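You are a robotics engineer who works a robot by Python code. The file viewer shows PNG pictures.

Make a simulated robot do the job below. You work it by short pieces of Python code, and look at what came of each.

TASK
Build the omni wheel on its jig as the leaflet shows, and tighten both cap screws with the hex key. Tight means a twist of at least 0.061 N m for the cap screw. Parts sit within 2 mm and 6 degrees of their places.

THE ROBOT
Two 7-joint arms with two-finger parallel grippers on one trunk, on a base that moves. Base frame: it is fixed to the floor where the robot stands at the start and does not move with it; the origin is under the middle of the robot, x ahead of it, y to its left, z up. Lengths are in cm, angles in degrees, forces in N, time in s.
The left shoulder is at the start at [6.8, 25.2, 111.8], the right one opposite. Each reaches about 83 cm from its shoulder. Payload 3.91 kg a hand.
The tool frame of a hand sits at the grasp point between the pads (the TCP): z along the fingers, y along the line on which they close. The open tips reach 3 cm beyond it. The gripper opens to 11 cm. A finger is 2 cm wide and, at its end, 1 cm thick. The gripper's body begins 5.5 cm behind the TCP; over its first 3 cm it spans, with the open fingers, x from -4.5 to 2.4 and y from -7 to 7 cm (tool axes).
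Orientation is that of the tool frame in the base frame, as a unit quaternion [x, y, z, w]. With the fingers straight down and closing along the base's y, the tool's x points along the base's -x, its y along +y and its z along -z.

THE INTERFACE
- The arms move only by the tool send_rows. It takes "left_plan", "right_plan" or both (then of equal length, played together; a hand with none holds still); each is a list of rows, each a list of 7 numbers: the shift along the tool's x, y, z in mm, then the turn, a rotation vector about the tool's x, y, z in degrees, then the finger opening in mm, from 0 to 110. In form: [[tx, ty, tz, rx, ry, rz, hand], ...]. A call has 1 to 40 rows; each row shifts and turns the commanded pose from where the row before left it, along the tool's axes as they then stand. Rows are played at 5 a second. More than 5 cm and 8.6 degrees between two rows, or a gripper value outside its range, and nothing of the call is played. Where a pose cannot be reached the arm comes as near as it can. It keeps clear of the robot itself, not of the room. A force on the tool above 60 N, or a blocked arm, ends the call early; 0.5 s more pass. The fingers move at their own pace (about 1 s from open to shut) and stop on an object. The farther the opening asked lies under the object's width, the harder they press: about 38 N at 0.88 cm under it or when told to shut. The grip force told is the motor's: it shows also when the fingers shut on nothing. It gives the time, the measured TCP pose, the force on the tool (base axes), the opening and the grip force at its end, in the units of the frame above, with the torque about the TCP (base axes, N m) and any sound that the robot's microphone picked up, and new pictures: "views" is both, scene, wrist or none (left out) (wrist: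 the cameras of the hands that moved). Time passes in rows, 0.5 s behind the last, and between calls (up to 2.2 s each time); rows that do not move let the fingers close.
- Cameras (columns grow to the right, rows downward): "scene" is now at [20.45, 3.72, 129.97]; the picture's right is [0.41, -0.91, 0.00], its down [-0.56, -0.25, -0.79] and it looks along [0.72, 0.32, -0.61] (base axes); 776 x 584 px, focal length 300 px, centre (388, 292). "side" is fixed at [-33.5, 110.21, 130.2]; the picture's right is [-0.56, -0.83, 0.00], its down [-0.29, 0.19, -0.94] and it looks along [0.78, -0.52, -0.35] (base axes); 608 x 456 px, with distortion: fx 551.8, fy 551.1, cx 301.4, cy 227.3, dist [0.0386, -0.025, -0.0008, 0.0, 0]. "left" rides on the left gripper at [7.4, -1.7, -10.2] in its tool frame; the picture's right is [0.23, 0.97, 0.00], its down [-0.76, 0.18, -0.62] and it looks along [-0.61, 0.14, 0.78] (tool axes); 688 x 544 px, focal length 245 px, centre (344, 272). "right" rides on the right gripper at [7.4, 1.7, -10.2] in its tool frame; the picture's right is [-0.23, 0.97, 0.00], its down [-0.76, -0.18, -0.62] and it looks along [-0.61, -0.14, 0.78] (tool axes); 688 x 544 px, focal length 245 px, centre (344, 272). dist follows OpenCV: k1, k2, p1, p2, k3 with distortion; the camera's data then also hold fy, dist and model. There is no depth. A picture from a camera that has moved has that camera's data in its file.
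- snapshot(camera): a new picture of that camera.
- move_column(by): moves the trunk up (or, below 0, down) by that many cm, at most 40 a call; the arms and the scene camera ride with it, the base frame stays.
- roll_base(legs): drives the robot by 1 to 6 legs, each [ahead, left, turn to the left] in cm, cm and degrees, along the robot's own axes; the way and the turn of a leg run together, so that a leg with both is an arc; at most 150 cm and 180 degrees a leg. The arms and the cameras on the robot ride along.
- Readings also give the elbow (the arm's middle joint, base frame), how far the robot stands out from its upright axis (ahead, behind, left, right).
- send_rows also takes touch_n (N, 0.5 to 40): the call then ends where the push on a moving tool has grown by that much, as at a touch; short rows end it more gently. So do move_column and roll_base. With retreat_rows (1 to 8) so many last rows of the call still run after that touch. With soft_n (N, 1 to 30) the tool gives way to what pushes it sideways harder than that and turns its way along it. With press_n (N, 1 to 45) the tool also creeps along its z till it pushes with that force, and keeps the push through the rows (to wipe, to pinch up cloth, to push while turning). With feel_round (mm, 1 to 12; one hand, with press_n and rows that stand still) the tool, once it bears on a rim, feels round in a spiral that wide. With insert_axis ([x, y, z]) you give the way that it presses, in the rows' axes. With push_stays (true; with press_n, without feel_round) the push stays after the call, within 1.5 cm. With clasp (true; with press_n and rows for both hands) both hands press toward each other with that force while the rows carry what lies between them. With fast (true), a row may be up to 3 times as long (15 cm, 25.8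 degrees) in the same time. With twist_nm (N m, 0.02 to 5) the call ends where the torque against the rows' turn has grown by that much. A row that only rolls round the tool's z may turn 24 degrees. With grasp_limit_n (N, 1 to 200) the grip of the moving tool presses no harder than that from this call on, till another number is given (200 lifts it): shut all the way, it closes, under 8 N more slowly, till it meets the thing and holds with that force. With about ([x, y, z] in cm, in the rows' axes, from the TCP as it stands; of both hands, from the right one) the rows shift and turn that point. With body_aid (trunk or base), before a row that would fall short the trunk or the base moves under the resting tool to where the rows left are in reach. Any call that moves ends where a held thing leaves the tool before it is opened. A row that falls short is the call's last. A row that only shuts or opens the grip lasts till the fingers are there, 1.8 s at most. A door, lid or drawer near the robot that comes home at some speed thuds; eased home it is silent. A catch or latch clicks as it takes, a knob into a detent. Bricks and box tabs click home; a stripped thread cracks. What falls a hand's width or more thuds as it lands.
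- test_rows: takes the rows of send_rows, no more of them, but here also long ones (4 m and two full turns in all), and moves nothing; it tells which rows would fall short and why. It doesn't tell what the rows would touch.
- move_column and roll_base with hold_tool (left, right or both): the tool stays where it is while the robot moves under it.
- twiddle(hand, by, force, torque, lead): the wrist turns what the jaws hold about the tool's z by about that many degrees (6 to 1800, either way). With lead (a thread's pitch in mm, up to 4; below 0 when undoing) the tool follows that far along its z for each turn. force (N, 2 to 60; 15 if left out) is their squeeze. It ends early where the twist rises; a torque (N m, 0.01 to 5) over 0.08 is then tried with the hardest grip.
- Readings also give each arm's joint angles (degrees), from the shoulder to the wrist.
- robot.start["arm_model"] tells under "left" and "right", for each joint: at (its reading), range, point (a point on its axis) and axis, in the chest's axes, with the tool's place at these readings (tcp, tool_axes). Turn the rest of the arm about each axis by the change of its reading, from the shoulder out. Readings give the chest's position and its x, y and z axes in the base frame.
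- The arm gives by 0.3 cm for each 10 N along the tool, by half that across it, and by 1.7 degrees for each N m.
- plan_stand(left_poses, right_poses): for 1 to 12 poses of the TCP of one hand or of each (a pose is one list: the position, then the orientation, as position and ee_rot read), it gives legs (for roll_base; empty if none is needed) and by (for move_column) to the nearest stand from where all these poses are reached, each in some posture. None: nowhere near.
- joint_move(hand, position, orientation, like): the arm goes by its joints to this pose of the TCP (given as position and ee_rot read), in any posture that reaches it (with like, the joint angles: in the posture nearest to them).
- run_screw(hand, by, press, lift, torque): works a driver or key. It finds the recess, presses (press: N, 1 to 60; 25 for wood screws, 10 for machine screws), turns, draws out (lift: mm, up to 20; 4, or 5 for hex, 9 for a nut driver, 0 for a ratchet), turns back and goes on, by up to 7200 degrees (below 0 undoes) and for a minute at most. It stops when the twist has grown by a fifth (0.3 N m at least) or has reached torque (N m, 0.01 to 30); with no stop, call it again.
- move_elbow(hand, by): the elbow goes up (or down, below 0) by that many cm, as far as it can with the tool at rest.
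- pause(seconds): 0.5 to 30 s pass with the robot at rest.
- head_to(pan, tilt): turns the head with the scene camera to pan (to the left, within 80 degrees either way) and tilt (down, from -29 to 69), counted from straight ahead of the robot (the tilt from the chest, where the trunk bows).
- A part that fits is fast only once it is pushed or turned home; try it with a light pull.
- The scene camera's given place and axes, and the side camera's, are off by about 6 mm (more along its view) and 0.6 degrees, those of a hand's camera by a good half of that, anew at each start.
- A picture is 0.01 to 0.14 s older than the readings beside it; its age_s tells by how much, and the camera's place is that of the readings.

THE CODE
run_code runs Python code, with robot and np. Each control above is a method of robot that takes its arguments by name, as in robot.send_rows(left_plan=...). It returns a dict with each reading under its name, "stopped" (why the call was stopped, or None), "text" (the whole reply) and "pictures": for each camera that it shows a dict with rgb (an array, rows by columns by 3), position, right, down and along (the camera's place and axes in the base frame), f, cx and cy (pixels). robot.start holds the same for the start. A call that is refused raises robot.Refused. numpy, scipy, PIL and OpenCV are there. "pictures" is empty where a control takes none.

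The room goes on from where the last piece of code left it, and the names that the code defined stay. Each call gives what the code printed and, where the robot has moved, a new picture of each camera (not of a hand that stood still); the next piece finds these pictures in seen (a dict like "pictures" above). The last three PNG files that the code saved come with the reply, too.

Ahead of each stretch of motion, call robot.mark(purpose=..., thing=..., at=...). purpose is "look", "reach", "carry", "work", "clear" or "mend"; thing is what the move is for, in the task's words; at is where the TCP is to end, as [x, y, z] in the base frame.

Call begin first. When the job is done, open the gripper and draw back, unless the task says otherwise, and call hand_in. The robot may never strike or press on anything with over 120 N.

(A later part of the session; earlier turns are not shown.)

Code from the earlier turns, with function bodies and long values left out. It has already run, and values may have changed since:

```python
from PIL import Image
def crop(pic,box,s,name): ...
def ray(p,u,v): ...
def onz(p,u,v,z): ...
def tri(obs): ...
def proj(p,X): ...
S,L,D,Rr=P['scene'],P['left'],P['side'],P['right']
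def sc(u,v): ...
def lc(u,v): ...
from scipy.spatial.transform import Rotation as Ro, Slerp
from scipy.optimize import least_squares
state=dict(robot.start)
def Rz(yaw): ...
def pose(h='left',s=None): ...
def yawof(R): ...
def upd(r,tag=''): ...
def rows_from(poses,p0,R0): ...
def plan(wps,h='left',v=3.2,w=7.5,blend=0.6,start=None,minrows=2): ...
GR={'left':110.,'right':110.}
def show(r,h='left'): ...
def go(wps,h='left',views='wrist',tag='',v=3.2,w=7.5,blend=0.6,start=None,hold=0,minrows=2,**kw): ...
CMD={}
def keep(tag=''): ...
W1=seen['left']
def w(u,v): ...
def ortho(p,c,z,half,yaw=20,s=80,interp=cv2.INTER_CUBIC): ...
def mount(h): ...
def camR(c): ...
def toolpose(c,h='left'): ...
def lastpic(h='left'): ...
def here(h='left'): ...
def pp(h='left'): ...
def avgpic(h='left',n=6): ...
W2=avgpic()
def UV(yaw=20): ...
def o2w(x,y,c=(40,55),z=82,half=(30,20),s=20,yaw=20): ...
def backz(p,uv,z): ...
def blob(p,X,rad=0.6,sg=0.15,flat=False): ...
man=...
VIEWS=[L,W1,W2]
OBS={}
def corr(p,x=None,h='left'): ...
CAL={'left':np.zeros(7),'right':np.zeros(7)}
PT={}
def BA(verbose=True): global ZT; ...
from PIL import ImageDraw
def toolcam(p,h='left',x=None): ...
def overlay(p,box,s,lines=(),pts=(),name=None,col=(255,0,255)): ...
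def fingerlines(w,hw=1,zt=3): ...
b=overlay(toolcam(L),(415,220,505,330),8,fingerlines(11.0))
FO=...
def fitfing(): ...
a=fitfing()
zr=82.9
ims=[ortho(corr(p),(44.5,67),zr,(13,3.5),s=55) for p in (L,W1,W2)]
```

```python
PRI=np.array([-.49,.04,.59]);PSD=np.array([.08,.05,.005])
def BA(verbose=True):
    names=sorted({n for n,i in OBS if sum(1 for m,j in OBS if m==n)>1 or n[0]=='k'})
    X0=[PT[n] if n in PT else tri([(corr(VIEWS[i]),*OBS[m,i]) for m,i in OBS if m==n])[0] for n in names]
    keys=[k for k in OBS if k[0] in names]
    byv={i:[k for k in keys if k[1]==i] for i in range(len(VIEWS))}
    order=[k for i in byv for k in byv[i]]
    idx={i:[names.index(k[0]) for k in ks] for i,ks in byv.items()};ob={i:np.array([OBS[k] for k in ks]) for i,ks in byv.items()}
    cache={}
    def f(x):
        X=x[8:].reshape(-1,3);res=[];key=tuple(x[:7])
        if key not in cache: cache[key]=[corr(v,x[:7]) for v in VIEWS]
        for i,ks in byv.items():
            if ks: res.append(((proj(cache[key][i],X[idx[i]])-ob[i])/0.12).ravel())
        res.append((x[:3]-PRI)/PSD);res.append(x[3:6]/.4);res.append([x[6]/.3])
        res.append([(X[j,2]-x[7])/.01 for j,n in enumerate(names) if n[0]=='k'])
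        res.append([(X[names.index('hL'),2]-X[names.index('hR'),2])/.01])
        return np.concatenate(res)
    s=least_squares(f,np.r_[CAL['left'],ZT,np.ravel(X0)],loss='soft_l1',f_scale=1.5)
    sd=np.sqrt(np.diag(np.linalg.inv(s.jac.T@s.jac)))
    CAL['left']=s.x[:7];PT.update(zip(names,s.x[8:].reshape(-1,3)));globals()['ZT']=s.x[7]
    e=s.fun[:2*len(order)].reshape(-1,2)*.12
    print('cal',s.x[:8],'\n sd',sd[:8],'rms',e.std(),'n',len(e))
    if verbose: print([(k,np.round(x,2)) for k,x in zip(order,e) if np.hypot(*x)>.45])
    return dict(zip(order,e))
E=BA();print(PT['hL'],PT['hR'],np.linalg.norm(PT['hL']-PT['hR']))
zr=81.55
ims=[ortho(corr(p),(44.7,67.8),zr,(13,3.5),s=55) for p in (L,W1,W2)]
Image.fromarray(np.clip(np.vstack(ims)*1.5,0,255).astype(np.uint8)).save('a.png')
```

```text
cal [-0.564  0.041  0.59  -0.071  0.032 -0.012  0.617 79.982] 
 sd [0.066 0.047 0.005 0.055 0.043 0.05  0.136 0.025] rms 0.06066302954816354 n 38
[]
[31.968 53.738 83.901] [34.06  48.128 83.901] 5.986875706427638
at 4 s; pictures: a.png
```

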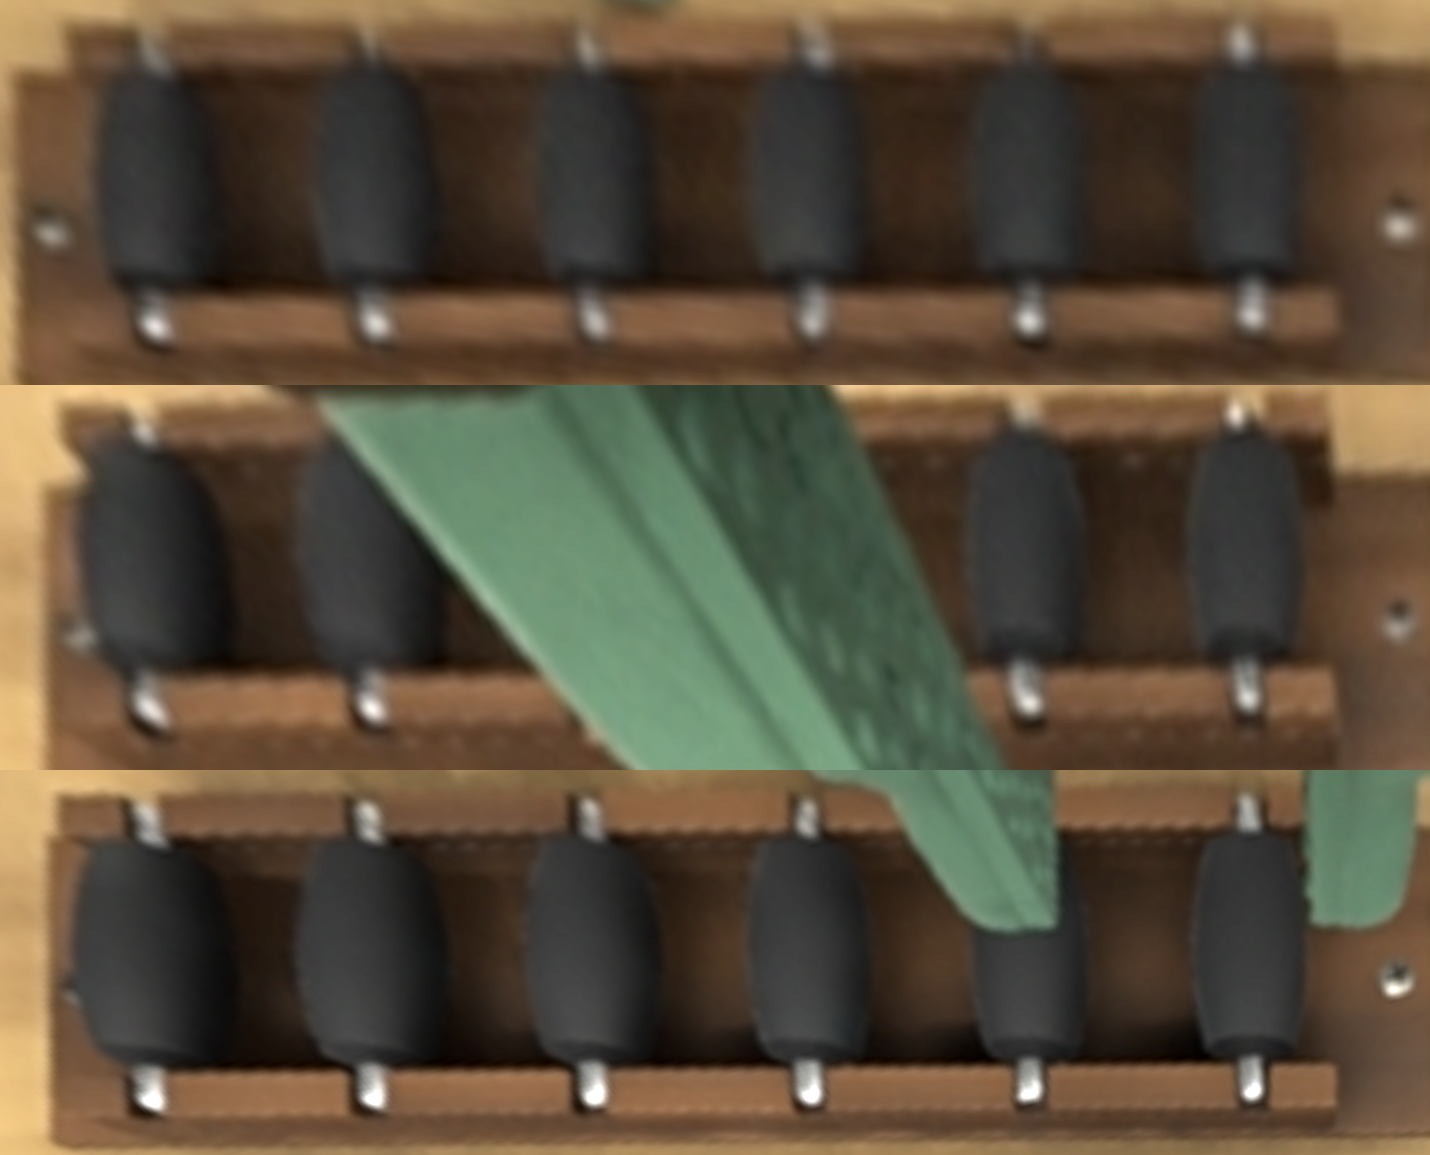

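```python
C=(PT['hL']+PT['hR'])/2;d=PT['hL']-PT['hR'];YH=np.degrees(np.arctan2(-d[0],d[1]));print(C,YH)
def grid(img,s,step=1,col=(0,255,255)):
    im=Image.fromarray(img);d=ImageDraw.Draw(im);H,W=img.shape[:2]
    for k in range(-30,31):
        for j in range(-30,31):
            x=W/2+k*s*step;y=H/2+j*s*step;r=6 if k==0 and j==0 else 2
            d.line([x-r,y,x+r,y],fill=col);d.line([x,y-r,x,y+r],fill=col)
    return im
grid(ortho(corr(W1),C,83.9,6.6,yaw=YH,s=100),100).save('a.png')
r1=o2w(1250,953-770,(44.7,67.8),81.55,(13,3.5),55);print(r1)
gam=lambda a,g=.6:(255*(a/255.)**g).astype(np.uint8)
grid(gam(ortho(corr(W2),r1,81.6,3.5,yaw=20.4,s=150)),150,.5).save('b.png')
crop(gam(W2['rgb']),(360,0,440,45),14,'c.png')
```

```text
[33.014 50.933 83.901] 20.457550484918936
[48.189 58.718 81.55 ]
at 4 s; pictures: a.png, b.png, c.png
```

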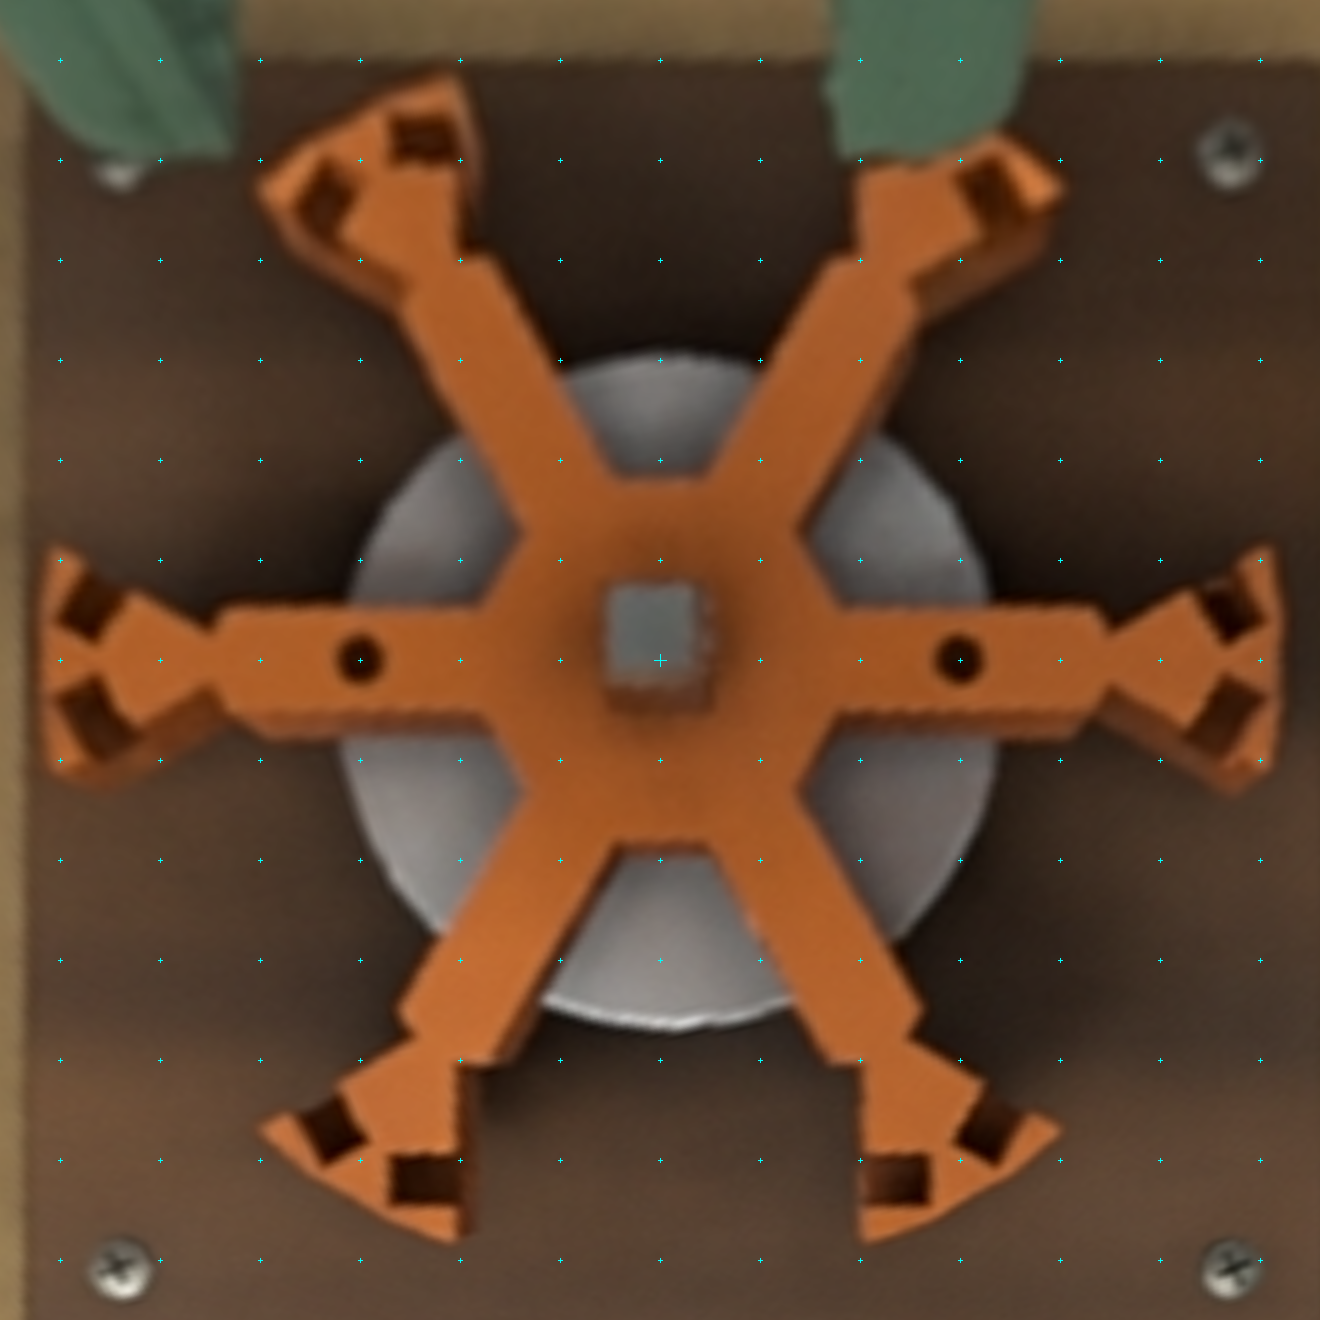

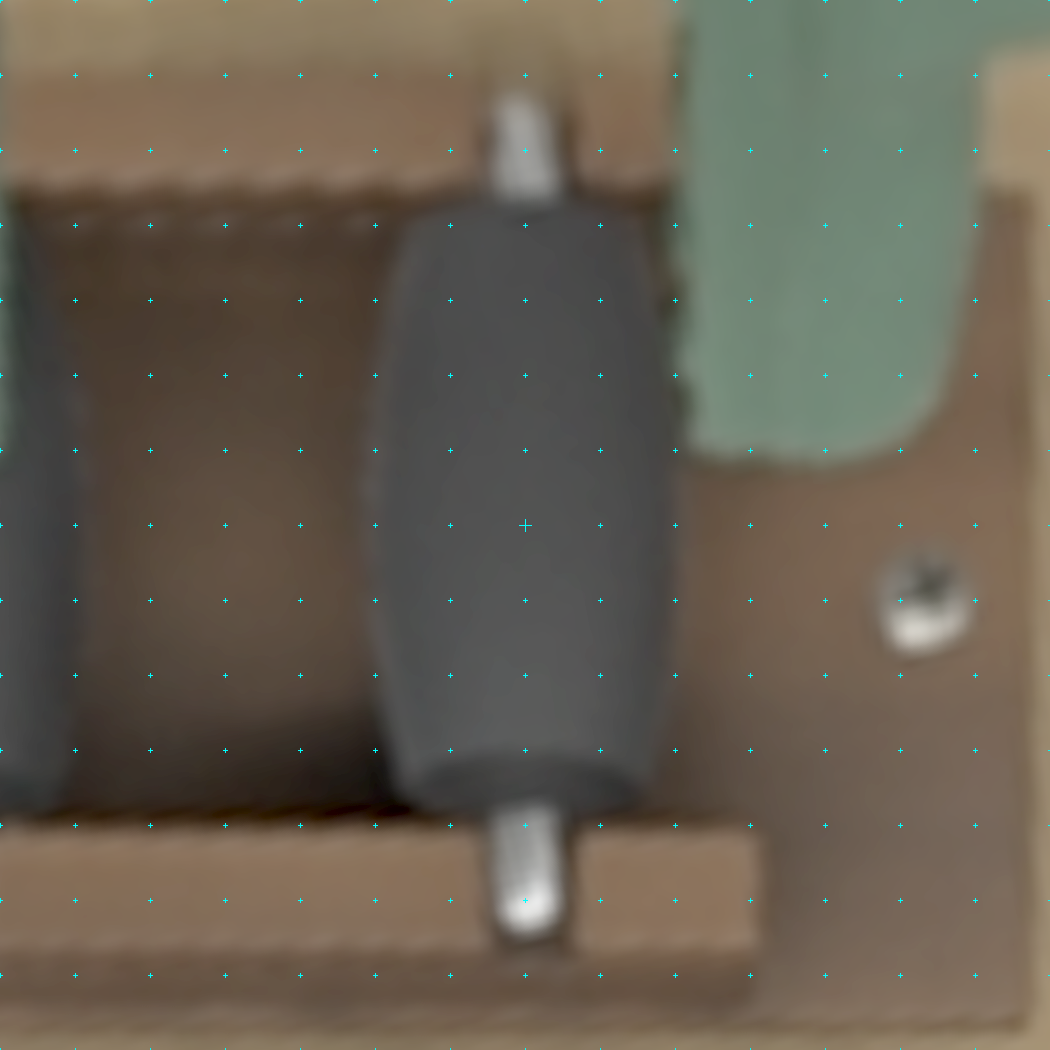

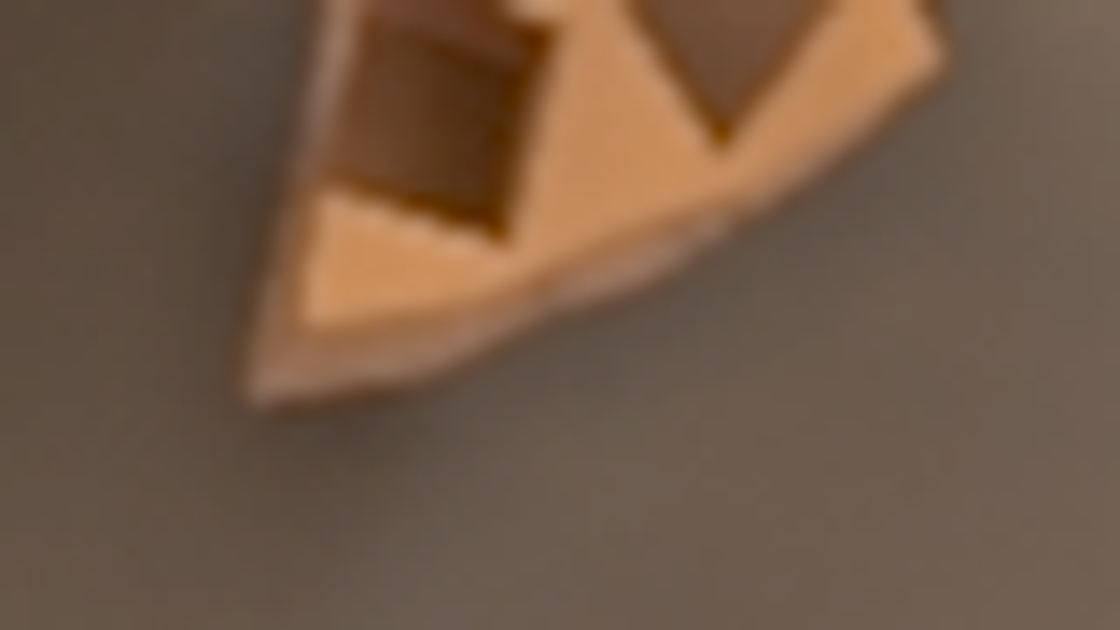

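```python
def compose(c,a,b):
    dR=c[1]*a[1].inv();return c[0]+dR.apply(np.array(b[0])-a[0]),dR*b[1]
c=toolpose(L)
c=compose(c,pose('left',robot.start),((35,52,95),Rz(20)));print(c[0],toolpose(W1)[0])
c=compose(c,toolpose(W1),((46.3,58.2,91.5),Rz(20)));print(c[0],toolpose(W2)[0],yawof(c[1]),c[1].apply([0,0,57.3]))
CMD['left']=c;CMD['right']=toolpose(Rr,'right')
def mv(wps,h='left',**kw):
    r=go(wps,h,start=CMD[h],**kw)
    if h in r['pictures']:
        pp(h);p,R=here(h);print('  err',p-CMD[h][0],(R*CMD[h][1].inv()).as_rotvec(degrees=True))
    return r
UH,VH=UV(20.4)
g1=r1+0.08*UH;g1[2]=84.2
robot.mark(purpose='reach',thing='roller 1',at=[float(x) for x in g1])
r=mv([(g1+[0,0,3],20.4,29),(g1,20.4,29)],tag='g1',v=2)
G1=avgpic()
grid(gam(ortho(corr(G1),g1,81.7,3.5,yaw=20.4,s=150)),150,.5).save('b.png')
ims=[ortho(corr(p),(44.7,67.8),81.8,(13,3.5),s=55,yaw=20.4) for p in (L,W2,G1)]
Image.fromarray(gam(np.vstack(ims))).save('a.png')
```

```text
[35.035 52.036 94.853] [35.026 51.988 94.822]
[46.304 58.294 91.603] [46.288 58.265 91.587] 20.112619479783405 [  0.138   0.413 -57.298]
t 5.5 pos [48.14 58.79 84.3 ] yaw 20.51 zaxis [ 0.13 -0.09] F [-0.8, 0.4, -0.3] T [-0.01, 0.0, -0.01] w 2.83 0.0 stop None
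   > left joints allow a turn about the tool's z of: [190.0, -170.0]
  cam-based [48.15  58.714 84.283] yaw 20.53 tilt [-0.02 -0.06]
  err [-0.114 -0.032  0.083] [-0.063  0.019  0.13 ]
at 5 s; pictures: scene, left, side, b.png, a.png
```

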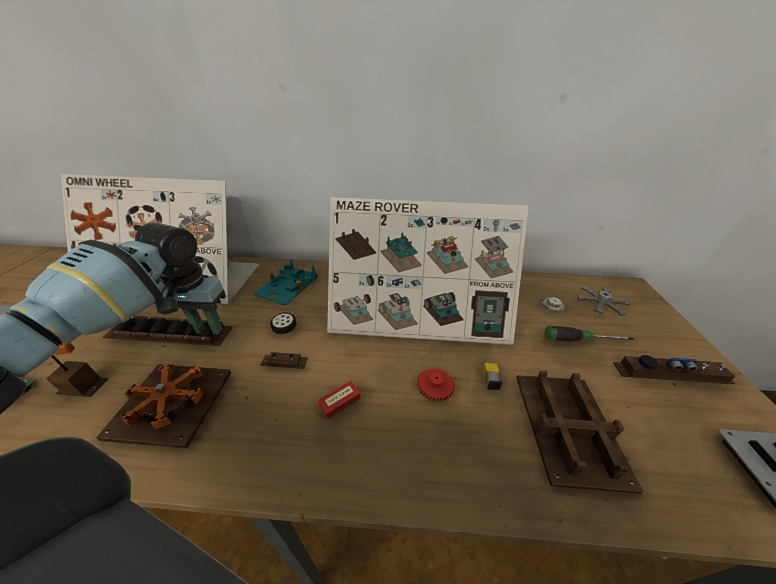

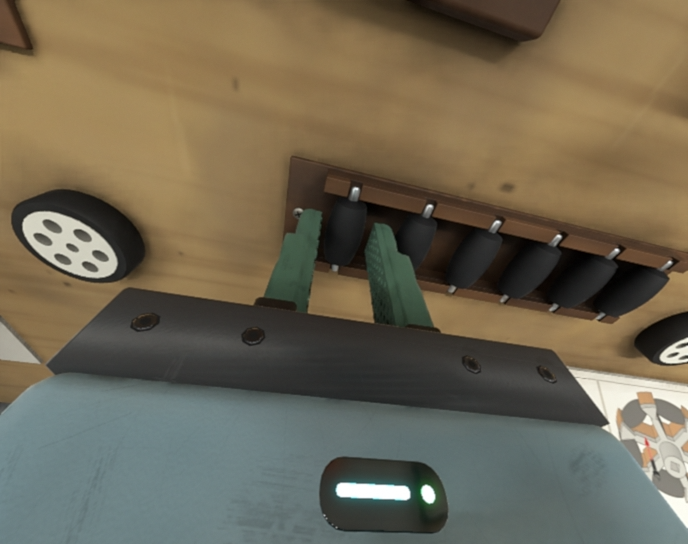

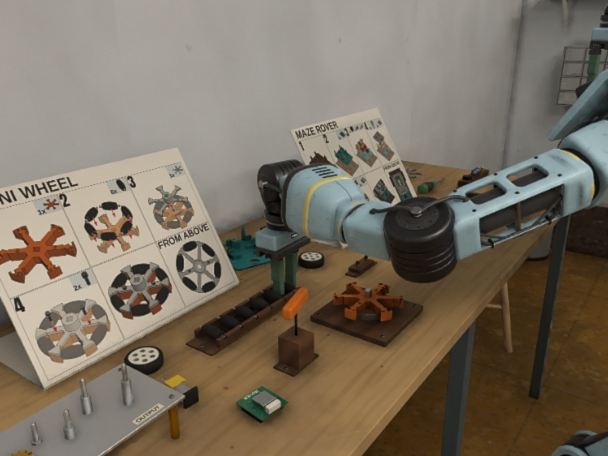

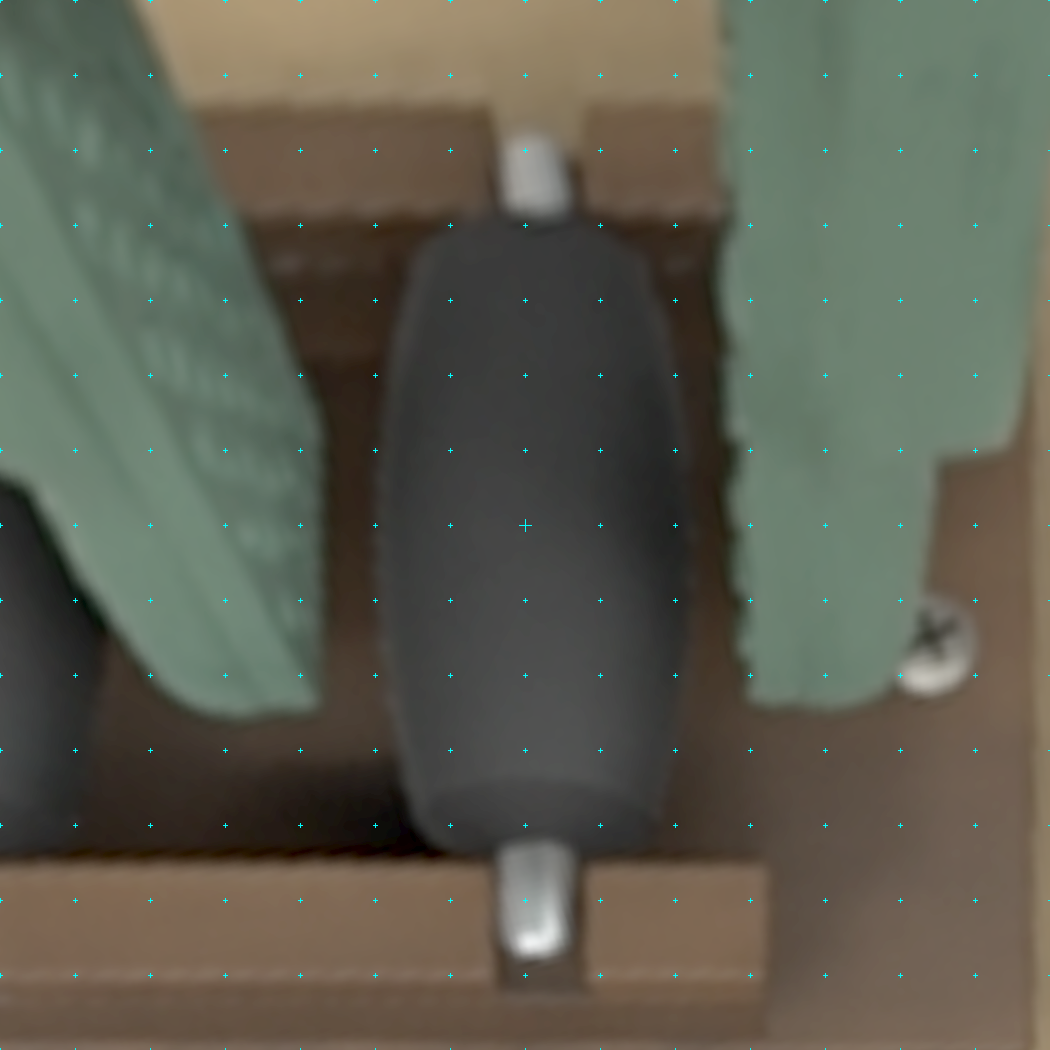

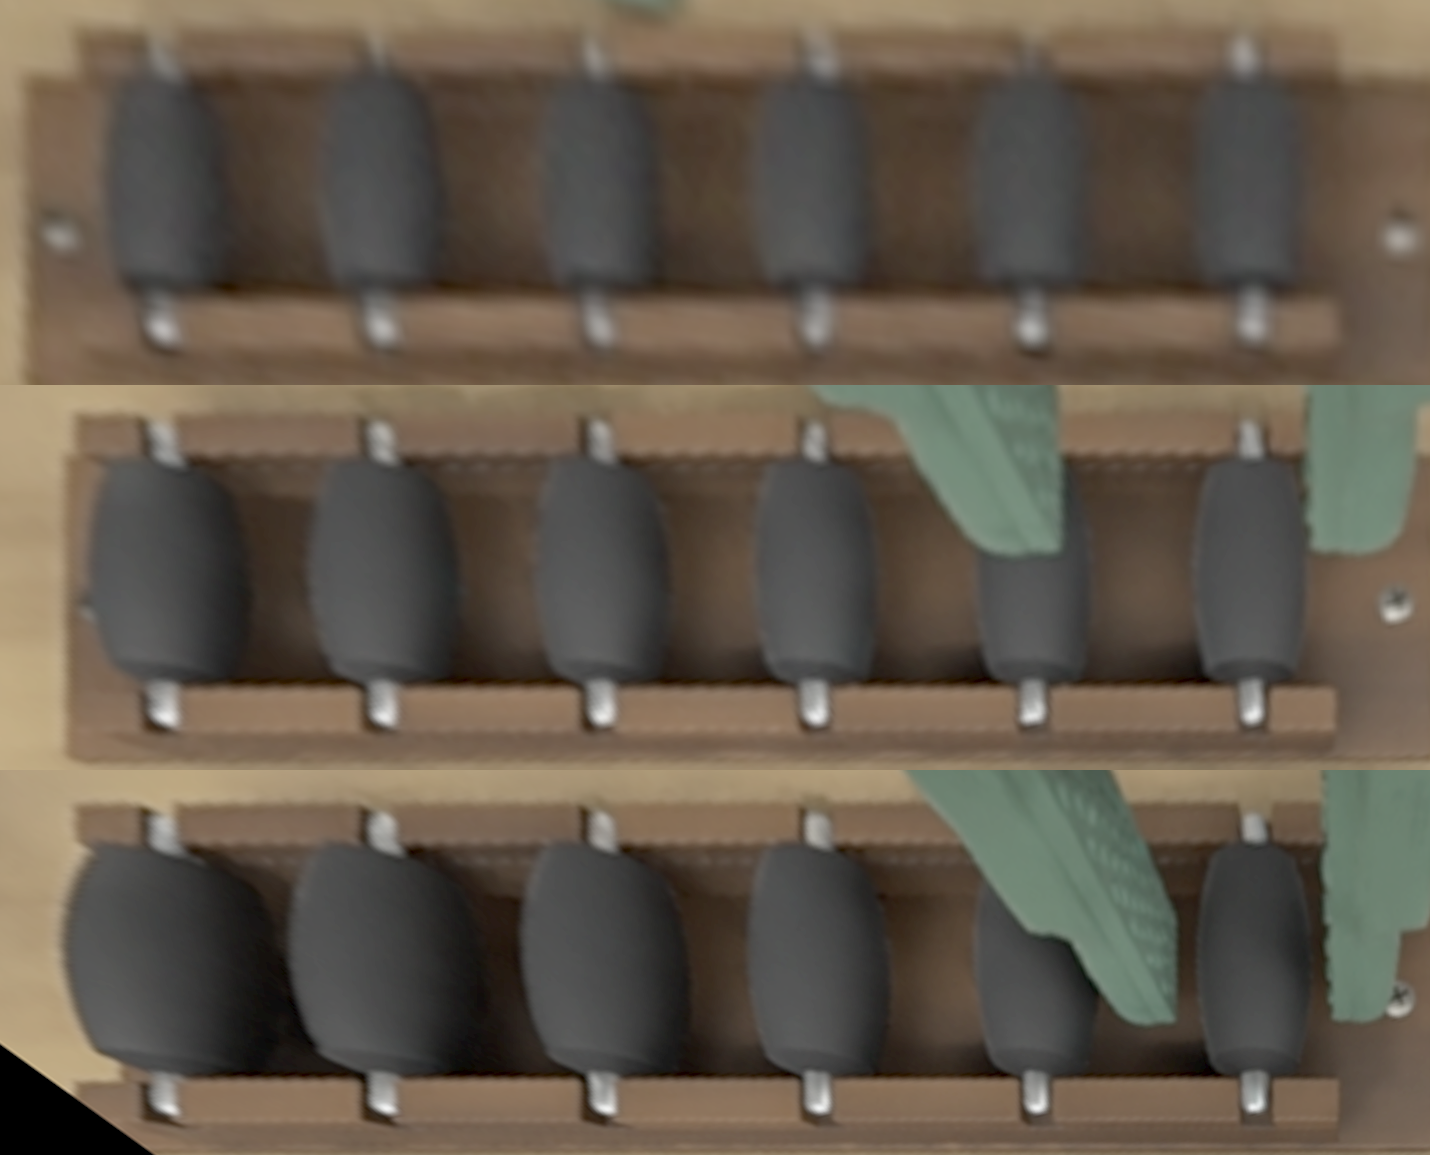

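```python
AMP={'k1':35,'k2':13,'k3':17,'k4':22,'k5':35,'k6':25,'k7':30,'k8':38,'k9':15,'k10':25}
def woodok(p,X,r=.75):
    a=np.linspace(0,6.28,12);uv=proj(p,X+np.stack([np.cos(a),np.sin(a),0*a],1)*r)
    if (uv<1).any() or (uv[:,0]>686).any() or (uv[:,1]>288+ (uv[:,0]-125)*.143).any(): return False
    c=p['rgb'][uv[:,1].astype(int),uv[:,0].astype(int)].astype(float)+1
    q=c[:,1]/c[:,0];return (q>.74).all() and (q<.9).all() and c[:,0].min()>.75*c[:,0].max() and c[:,0].min()>85
def findobs(p):
    q=corr(p);out={}
    for n,X in PT.items():
        if (X-q['position'])@q['along']<3: continue
        if n[0]=='k':
            if not woodok(q,X): continue
            b=blob(q,X,.7,.15)
            if b is None or not .5*AMP.get(n,20)<b[1]<2*AMP.get(n,20): continue
        elif n[0]=='h':
            b=blob(q,X,.46,.2,True)
            if b is None or b[1]<55 or b[2]>12: continue
        elif n[0]=='w':
            uv=proj(q,X)[0]
            if uv[1]>280+(uv[0]-125)*.143: continue
            b=blob(q,X,.7,.3,True)
            if b is None or b[1]<100 or b[2]>22: continue
        else: continue
        if np.linalg.norm(backz(q,b[0],X[2])[0]-X)<.3: out[n]=b[0]
    return out
def addview(p):
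    o=findobs(p);VIEWS.append(p)
    for n,uv in o.items(): OBS[n,len(VIEWS)-1]=uv
    print({n:np.round(backz(corr(p),uv,PT[n][2])[0]-PT[n],2)[:2].tolist() for n,uv in o.items()})
def pnp(p,o=None,rot=False):
    o=o or findobs(p);q0=corr(p)
    def f(a):
        q=dict(q0);q['position']=q0['position']+a[:3]
        if rot:
            for k in('right','down','along'): q[k]=Ro.from_rotvec(a[3:],degrees=True).apply(q0[k])
        return np.concatenate([proj(q,PT[n])[0]-uv for n,uv in o.items()])
    s=least_squares(f,np.zeros(6 if rot else 3),loss='soft_l1',f_scale=.2);return s.x,s.fun.std(),len(o)
addview(G1);print(pnp(G1),pnp(G1,rot=True))
E=BA();print(PT['hL'],PT['hR'],np.linalg.norm(PT['hL']-PT['hR']))
for i,v in enumerate(VIEWS): print(pnp(v,{n:uv for (n,j),uv in OBS.items() if j==i}))
```

```text
{'k1': [-0.1, -0.09], 'k3': [-0.08, -0.11], 'w1': [-0.05, -0.12], 'w2': [-0.09, -0.1], 'w3': [-0.03, -0.14], 'w4': [-0.06, -0.12], 'w5': [-0.03, -0.13], 'w6': [-0.06, -0.12]}
(array([ 0.09 ,  0.103, -0.028]), np.float64(0.20591401192379627), 8) (array([ 0.159,  0.194,  0.015, -0.325,  0.322, -0.064]), np.float64(0.18738657838488404), 8)
cal [-0.821  1.032  0.59   0.187  0.448  0.1   -1.307 80.034] 
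 sd [0.057 0.047 0.005 0.047 0.037 0.051 0.142 0.022] rms 0.12425178284324438 n 46
[(('w2', 1), array([ 0.32, -0.36]))]
[31.612 54.546 83.919] [33.723 48.877 83.919] 6.049310265624336
(array([ 0.003, -0.001,  0.003]), np.float64(0.15028621339384537), 18)
(array([-0.001,  0.002, -0.004]), np.float64(0.14313506860903127), 9)
(array([-0.004, -0.006,  0.002]), np.float64(0.052672006562018404), 11)
(array([0.001, 0.002, 0.001]), np.float64(0.02867662437203092), 8)
at 5 s; pictures: none, as the robot has not moved
```

```python
from scipy.sparse import lil_matrix
DV={}
def shiftcam(q0,a):
    q=dict(q0);q['position']=q0['position']+a[:3]
    if len(a)>3:
        M=Ro.from_rotvec(a[3:6],degrees=True).as_matrix()
        for k in('right','down','along'): q[k]=M@q0[k]
    return q
def BA(verbose=True):
    names=sorted({n for n,i in OBS if sum(1 for m,j in OBS if m==n)>1 or n[0]=='k'})
    X0=[PT[n] if n in PT else tri([(corr(VIEWS[i]),*OBS[m,i]) for m,i in OBS if m==n])[0] for n in names]
    keys=[k for k in OBS if k[0] in names];nv=len(VIEWS)
    byv={i:[k for k in keys if k[1]==i] for i in range(nv)}
    order=[k for i in byv for k in byv[i]]
    idx={i:[names.index(k[0]) for k in ks] for i,ks in byv.items()};ob={i:np.array([OBS[k] for k in ks]) for i,ks in byv.items()}
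    cache={}
    def f(x):
        D_=x[8:8+6*nv].reshape(-1,6);X=x[8+6*nv:].reshape(-1,3);res=[];key=tuple(x[:7])
        if key not in cache: cache[key]=[corr(v,x[:7]) for v in VIEWS]
        for i,ks in byv.items():
            if ks: res.append(((proj(shiftcam(cache[key][i],D_[i]),X[idx[i]])-ob[i])/0.1).ravel())
        res.append((D_/[.05,.05,.05,.08,.08,.08]).ravel())
        res.append((x[:3]-PRI)/PSD);res.append(x[3:6]/.4);res.append([x[6]/.5])
        res.append([(X[j,2]-x[7])/.01 for j,n in enumerate(names) if n[0]=='k'])
        d=X[names.index('hL')]-X[names.index('hR')]
        res.append([d[2]/.01,(np.linalg.norm(d)-6)/.005])
        return np.concatenate(res)
    s=least_squares(f,np.r_[CAL['left'],ZT,np.ravel([DV.get(i,np.zeros(6)) for i in range(nv)]),np.ravel(X0)],loss='soft_l1',f_scale=2.5)
    sd=np.sqrt(np.diag(np.linalg.inv(s.jac.T@s.jac)))
    CAL['left']=s.x[:7];PT.update(zip(names,s.x[8+6*nv:].reshape(-1,3)));globals()['ZT']=s.x[7];DV.update(enumerate(s.x[8:8+6*nv].reshape(-1,6)))
    e=s.fun[:2*len(order)].reshape(-1,2)*.1
    print('cal',s.x[:8],'\n sd',sd[:8],'rms',e.std(),'n',len(e))
    if verbose: print([(k,np.round(x,2)) for k,x in zip(order,e) if np.hypot(*x)>.45]);print(np.array(list(DV.values())))
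    d=PT['hL']-PT['hR'];print('hub',(PT['hL']+PT['hR'])/2,np.degrees(np.arctan2(-d[0],d[1])))
CAL['left']=np.r_[PRI,0,0,0,0];BA()
C=(PT['hL']+PT['hR'])/2;d=PT['hL']-PT['hR'];YH=np.degrees(np.arctan2(-d[0],d[1]))
def slot(k,z):
    a=np.radians(YH+60*k);return np.array([C[0]+5.2*np.cos(a),C[1]+5.2*np.sin(a),z])
def grip(g,h='left',n=1,views='wrist',tag='',**kw):
    r=robot.send_rows(**{h+'_plan':[[0,0,0,0,0,0,g]]*n},**({'views':views} if views else {}),**kw);upd(r,tag);GR[h]=g;show(r,h);return r
def mark(p,t,at): robot.mark(purpose=p,thing=t,at=[round(float(x),2) for x in at])
assert np.linalg.norm(C-[33,50.95,83.9])<.3
r=grip(0,grasp_limit_n=15,tag='c1');pp();C1=lastpic()
assert 1.6<state['left_grip_width']<2.3
mark('carry','roller 1',slot(0,86.1))
r=mv([(g1+[0,0,3.5],20.4,0),((g1+slot(0,84.2))/2+[0,0,5.5],65,0),(slot(0,89),YH+90,0),(slot(0,87.4),YH+90,0)],tag='h1')
H1=avgpic()
grid(gam(ortho(corr(H1),C,C[2],7.5,yaw=YH+90,s=80),.8),80).save('a.png')
a=[gam(np.asarray(overlay(p,(300,175,400,290),7))) for p in (C1,H1)];Image.fromarray(np.hstack(a)).save('b.png')
```

```text
cal [-0.485  0.047  0.59  -0.02   0.133  0.292  0.178 80.017] 
 sd [0.077 0.05  0.005 0.097 0.114 0.246 0.237 0.059] rms 0.032853210574892294 n 46
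[]
[[ 0.018  0.01  -0.01  -0.046 -0.024  0.017]
 [-0.023 -0.031 -0.018  0.092  0.045 -0.009]
 [-0.03  -0.011  0.026 -0.062  0.011 -0.018]
 [ 0.035  0.032  0.001  0.009 -0.012 -0.001]]
hub [32.849 50.843 83.902] 20.151982178766932
t 6.2 pos [48.15 58.75 84.31] yaw 20.51 zaxis [ 0.13 -0.09] F [0.5, -1.4, 0.2] T [-0.04, -0.01, -0.02] w 1.98 12.4 stop None
   > left joints allow a turn about the tool's z of: [190.0, -170.0]
  cam-based [48.164 58.676 84.283] yaw 20.51 tilt [-0.   -0.09]
t 9.8 pos [37.66 52.68 87.53] yaw 109.95 zaxis [ 0.03 -0.16] F [0.5, 0.0, -0.6] T [0.0, -0.03, -0.03] w 1.97 15.2 stop None
   > left joints allow a turn about the tool's z of: [290.0, -50.0]
  cam-based [37.671 52.649 87.27 ] yaw 109.92 tilt [-0.01 -0.28]
  err [-0.06   0.014 -0.13 ] [-0.276  0.007 -0.231]
at 10 s; pictures: scene, left, side, a.png, b.png
```

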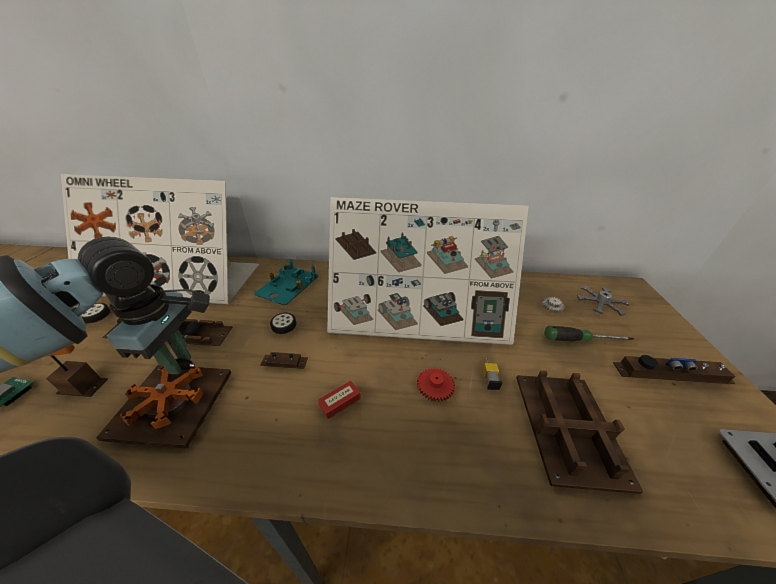

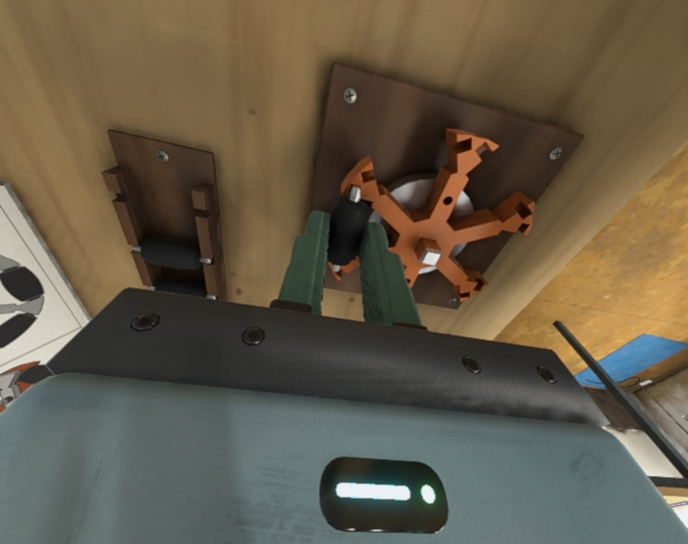

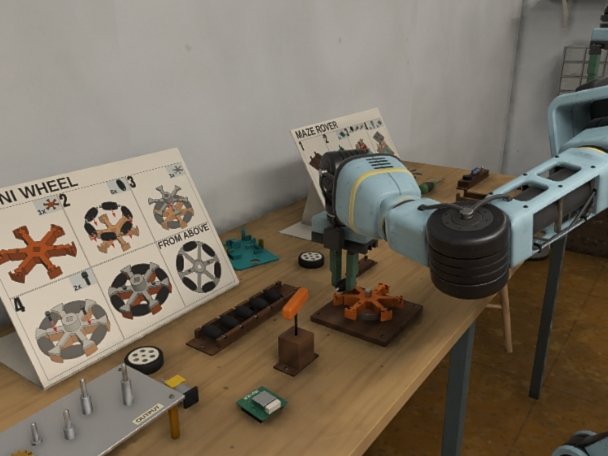

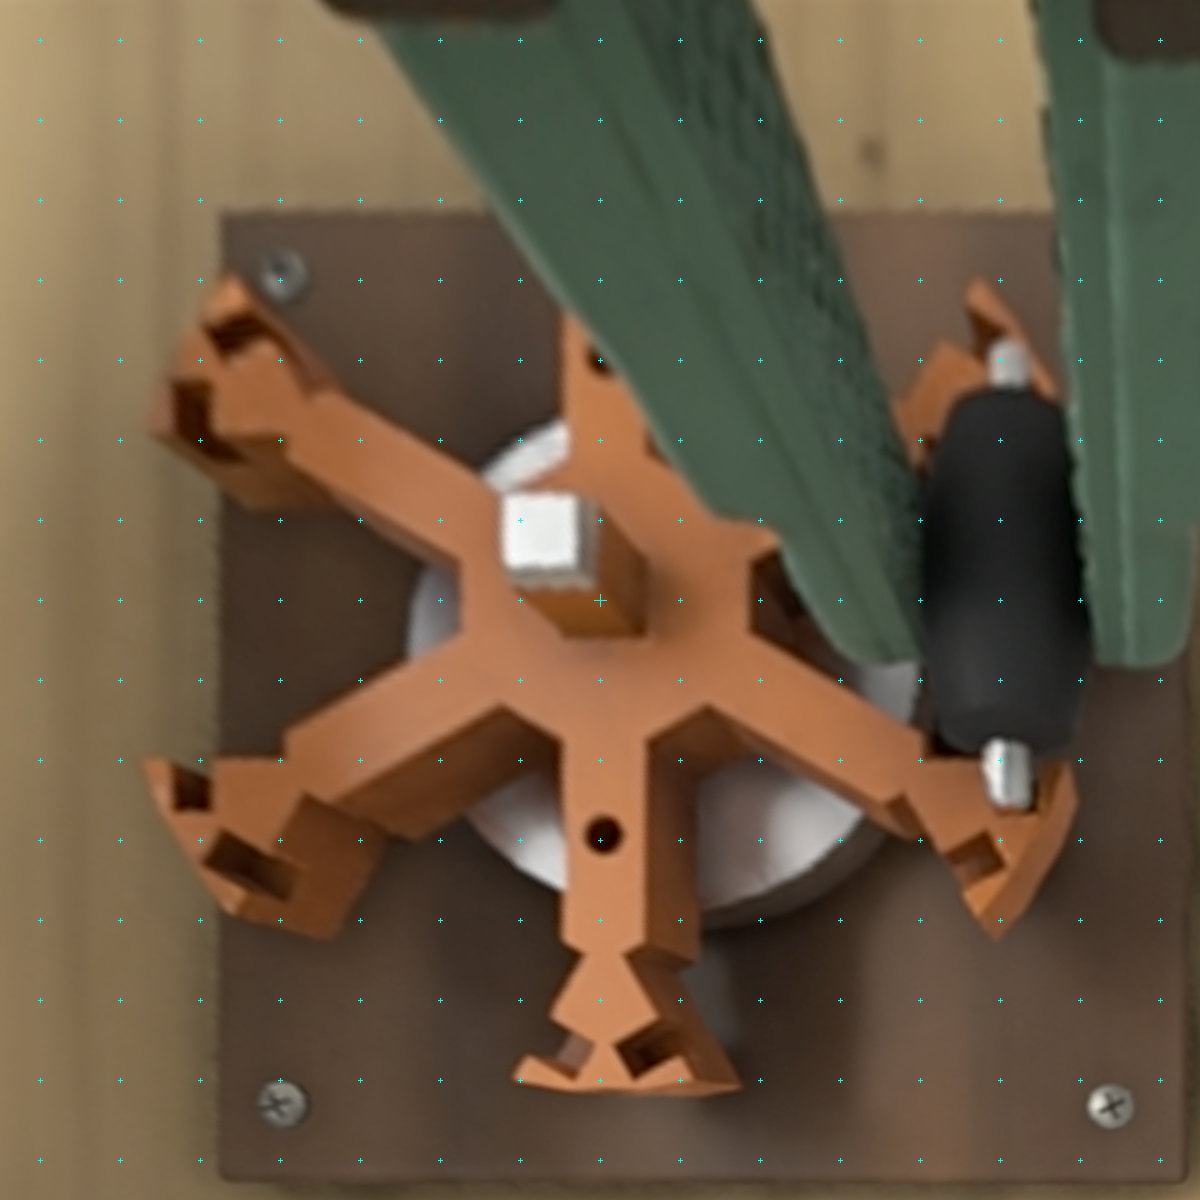

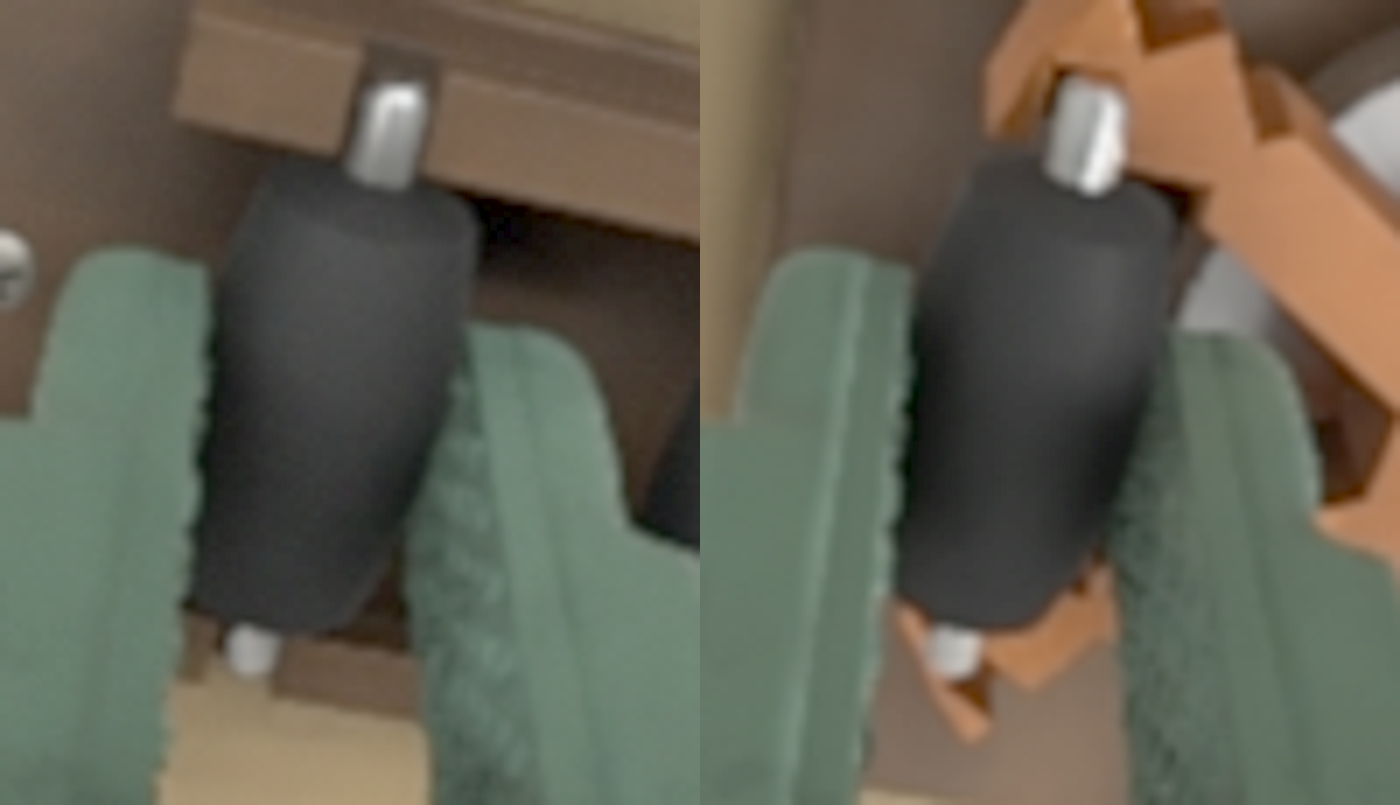

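```python
from scipy.ndimage import map_coordinates
def samp(img,uv):
    return np.stack([map_coordinates(img[...,c],[uv[...,1]-.5,uv[...,0]-.5],order=3,mode='nearest',prefilter=False) for c in range(img.shape[2])],-1)
def edges(p,uv,nrm,rng=2.5,chan=None,sign=0):
    t=np.arange(-rng-.5,rng+.51,.1);pts=uv[:,None]+t[None,:,None]*nrm[:,None]
    I=samp(p['rgb'].astype(float),pts);d=I[:,10:]-I[:,:-10];tt=t[5:-5]
    g=np.linalg.norm(d,axis=2) if chan is None else (d@np.array(chan))*sign
    k=g.argmax(1);ok=(k>0)&(k<len(tt)-1)
    e=uv+tt[k][:,None]*nrm
    return e,g.max(1)*ok,samp(p['rgb'].astype(float),e-1.5*nrm),samp(p['rgb'].astype(float),e+1.5*nrm)
HP=np.array([1.8,.55,4.03,2.02,5.2,.26,2.70,5.85,6.2])
def hubpoly(hp=None):
    a0,hw,a1,t1,rr,sw,t2,a3,ro=HP if hp is None else hp
    T=lambda a:a*np.tan(np.pi/6)-hw/np.cos(np.pi/6)
    h=np.array([(a0,T(a0)),(a1,T(a1)),(a1,t1),(rr-sw,t1),(rr-sw,t2),(rr+sw,t2),(rr+sw,t1),(a3,t1)])
    s=np.vstack([h[::-1]*[1,-1],h,[(ro*np.cos(np.pi/6),ro*.5)]])
    return np.vstack([Ro.from_euler('z',60*k,degrees=True).apply(np.c_[s,0*s[:,0]]) for k in range(6)])
def polysamp(poly,step=.12,mar=.12):
    idx=[];fr=[]
    for i in range(len(poly)):
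        l=np.linalg.norm(poly[(i+1)%len(poly)]-poly[i])
        if l>2*mar:
            for s in np.linspace(mar,l-mar,max(1,int((l-2*mar)/step)+1)): idx.append(i);fr.append(s/l)
    return np.array(idx),np.array(fr)
def polypts(poly,idx,fr):
    d=poly[(idx+1)%len(poly)]-poly[idx];return poly[idx]+d*fr[:,None],d/np.linalg.norm(d,axis=1)[:,None]
def hubw(hp=None): return C+Ro.from_euler('z',YH,degrees=True).apply(hubpoly(hp))
HI,HF=polysamp(hubpoly())
def imn(q,X,T):
    uv=proj(q,X);t=proj(q,X+.01*T)-uv;t/=np.linalg.norm(t,axis=1)[:,None];return uv,np.stack([-t[:,1],t[:,0]],1)
def hubfit(p,shape=False,rs=.1,verbose=True):
    q0=corr(p);x=np.r_[np.zeros(6),HP]
    for it,rng in enumerate((4,2.5,1.5,1.2)):
        q=shiftcam(q0,x[:6]);X,T=polypts(hubw(x[6:]),HI,HF);uv,n=imn(q,X,T)
        o=proj(q,X+.01*np.cross(T,[0,0,1]))-uv;n*=np.sign((o*n).sum(1))[:,None]
        e,g,ci,co=edges(p,uv,n,rng,[.3,.59,.11],-1)
        ok=(g>9)&(ci[:,0]>1.25*ci[:,1])&(ci[:,0]>100)&(co[:,1]<co[:,0]+6)&(uv>3).all(1)&(uv[:,0]<685)
        def f(a):
            hp=a[6:] if shape else HP
            X,_=polypts(hubw(hp),HI[ok],HF[ok]);r=((proj(shiftcam(q0,a[:6]),X)-e[ok])*n[ok]).sum(1)/.4
            return np.r_[r,a[:3]/(.05 if shape else .3),a[3:6]/rs,(a[6:]-HP)/.1]
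        s=least_squares(f,x,loss='soft_l1',f_scale=1);x=s.x
    q=shiftcam(q0,x[:6])
    if verbose: print('hubfit',x[:6],'n',ok.sum(),'rms %.2f'%(s.fun[:ok.sum()].std()*.4),x[6:] if shape else '')
    return q,x
def tool_of(q,p,h='left'):
    tc=toolcam(p,h);R=camR(q)*camR(tc).inv();return q['position']-R.apply(tc['position']),R
addview(H1);OBS.pop(('hL',4),None);BA()
C=(PT['hL']+PT['hR'])/2;d=PT['hL']-PT['hR'];YH=np.degrees(np.arctan2(-d[0],d[1]))
xs=[hubfit(p,True)[1] for p in (W1,H1)];HP=np.mean(xs,0)[6:]
for p in (L,W1,H1): q,x=hubfit(p)
t,R=tool_of(q,H1);print(t,yawof(R),R.apply([0,0,57.3]),'slot in tool',R.inv().apply(slot(0,C[2])-t))
RP=np.array([1.03,.78,1.85,.2,2.6])
def rollerlines(q,c,a,rp=None):
    r0,re,hl,rpin,pl=RP if rp is None else rp
    e1=np.cross(a,[0,0,1]);e1/=np.linalg.norm(e1);e2=np.cross(a,e1);w=c-q['position'];A,B=w@e1,w@e2;M=np.hypot(A,B);f0=np.arctan2(B,A)
    ring=lambda s,r,f:c+np.outer(s+0*f,a)+(r+0*f)[:,None]*(np.outer(np.cos(f),e1)+np.outer(np.sin(f),e2))
    out={}
    for sg in(1,-1):
        s=np.linspace(-hl+.15,hl-.15,25);r=r0-(r0-re)*(s/hl)**2;dr=-2*(r0-re)*s/hl**2
        out['b',sg]=ring(s,r,f0+sg*np.arccos((dr*(w@a+s)-r)/M))
        for e in(1,-1):
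            s=e*np.linspace(hl+.1,pl-.05,6);out['p',sg,e]=ring(s,rpin+0*s,f0+sg*np.arccos(-rpin/M)+0*s)
    f=f0+np.pi+np.linspace(-1.35,1.35,21)
    for e in(1,-1):
        out['arc',e]=ring(e*hl,re,f)
        out['end',e]=ring(e*pl,rpin,f0+np.linspace(-.7,.7,5)+(np.pi if e*(w@a+e*pl)>0 else 0))
    return out
tc=toolcam(H1)
ls=rollerlines(tc,np.array([0,0,2.6]),np.array([1.,0,0]))
p=dict(tc);p['rgb']=gam(H1['rgb']);a=overlay(p,(310,175,385,290),9,ls.values())
p=dict(q);p['rgb']=gam(H1['rgb']);hw=hubw();overlay(p,(310,110,550,310),6,[np.vstack([hw,hw[:1]])],name='a.png')
a.save('b.png')
```

```text
{'hR': [0.03, 0.07], 'k1': [0.04, -0.03], 'k3': [-0.01, 0.05], 'k7': [0.12, -0.02]}
cal [-0.454  0.066  0.59  -0.084  0.113  0.357  0.194 79.957] 
 sd [0.046 0.037 0.005 0.068 0.083 0.205 0.186 0.052] rms 0.0343813367216489 n 50
[]
[[ 0.003 -0.014 -0.003 -0.044  0.009  0.012]
 [-0.028 -0.02  -0.034  0.077  0.063 -0.012]
 [-0.024  0.007  0.001 -0.077 -0.001 -0.044]
 [ 0.046  0.053 -0.034  0.001 -0.029 -0.026]
 [ 0.004 -0.023  0.08   0.019  0.047  0.057]]
hub [32.802 50.876 83.909] 20.06395758932106
hubfit [-0.022 -0.032 -0.014  0.107  0.1   -0.028] n 547 rms 0.23 [1.81  0.521 4.028 2.041 5.201 0.258 2.712 5.88  6.243]
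hubfit [-0.024  0.005  0.023  0.007  0.062  0.124] n 393 rms 0.21 [1.806 0.511 3.994 2.039 5.178 0.266 2.714 5.83  6.208]
hubfit [-0.013 -0.054 -0.095  0.021 -0.02   0.028] n 563 rms 0.24 
hubfit [-0.029 -0.035 -0.072  0.134  0.055 -0.03 ] n 547 rms 0.23 
hubfit [-0.005 -0.007  0.059  0.012  0.046  0.122] n 393 rms 0.22 
[37.646 52.635 87.333] 110.04285463780265 [ -0.052  -0.265 -57.299] slot in tool [-0.023 -0.055  3.424]
at 10 s; pictures: a.png, b.png
```

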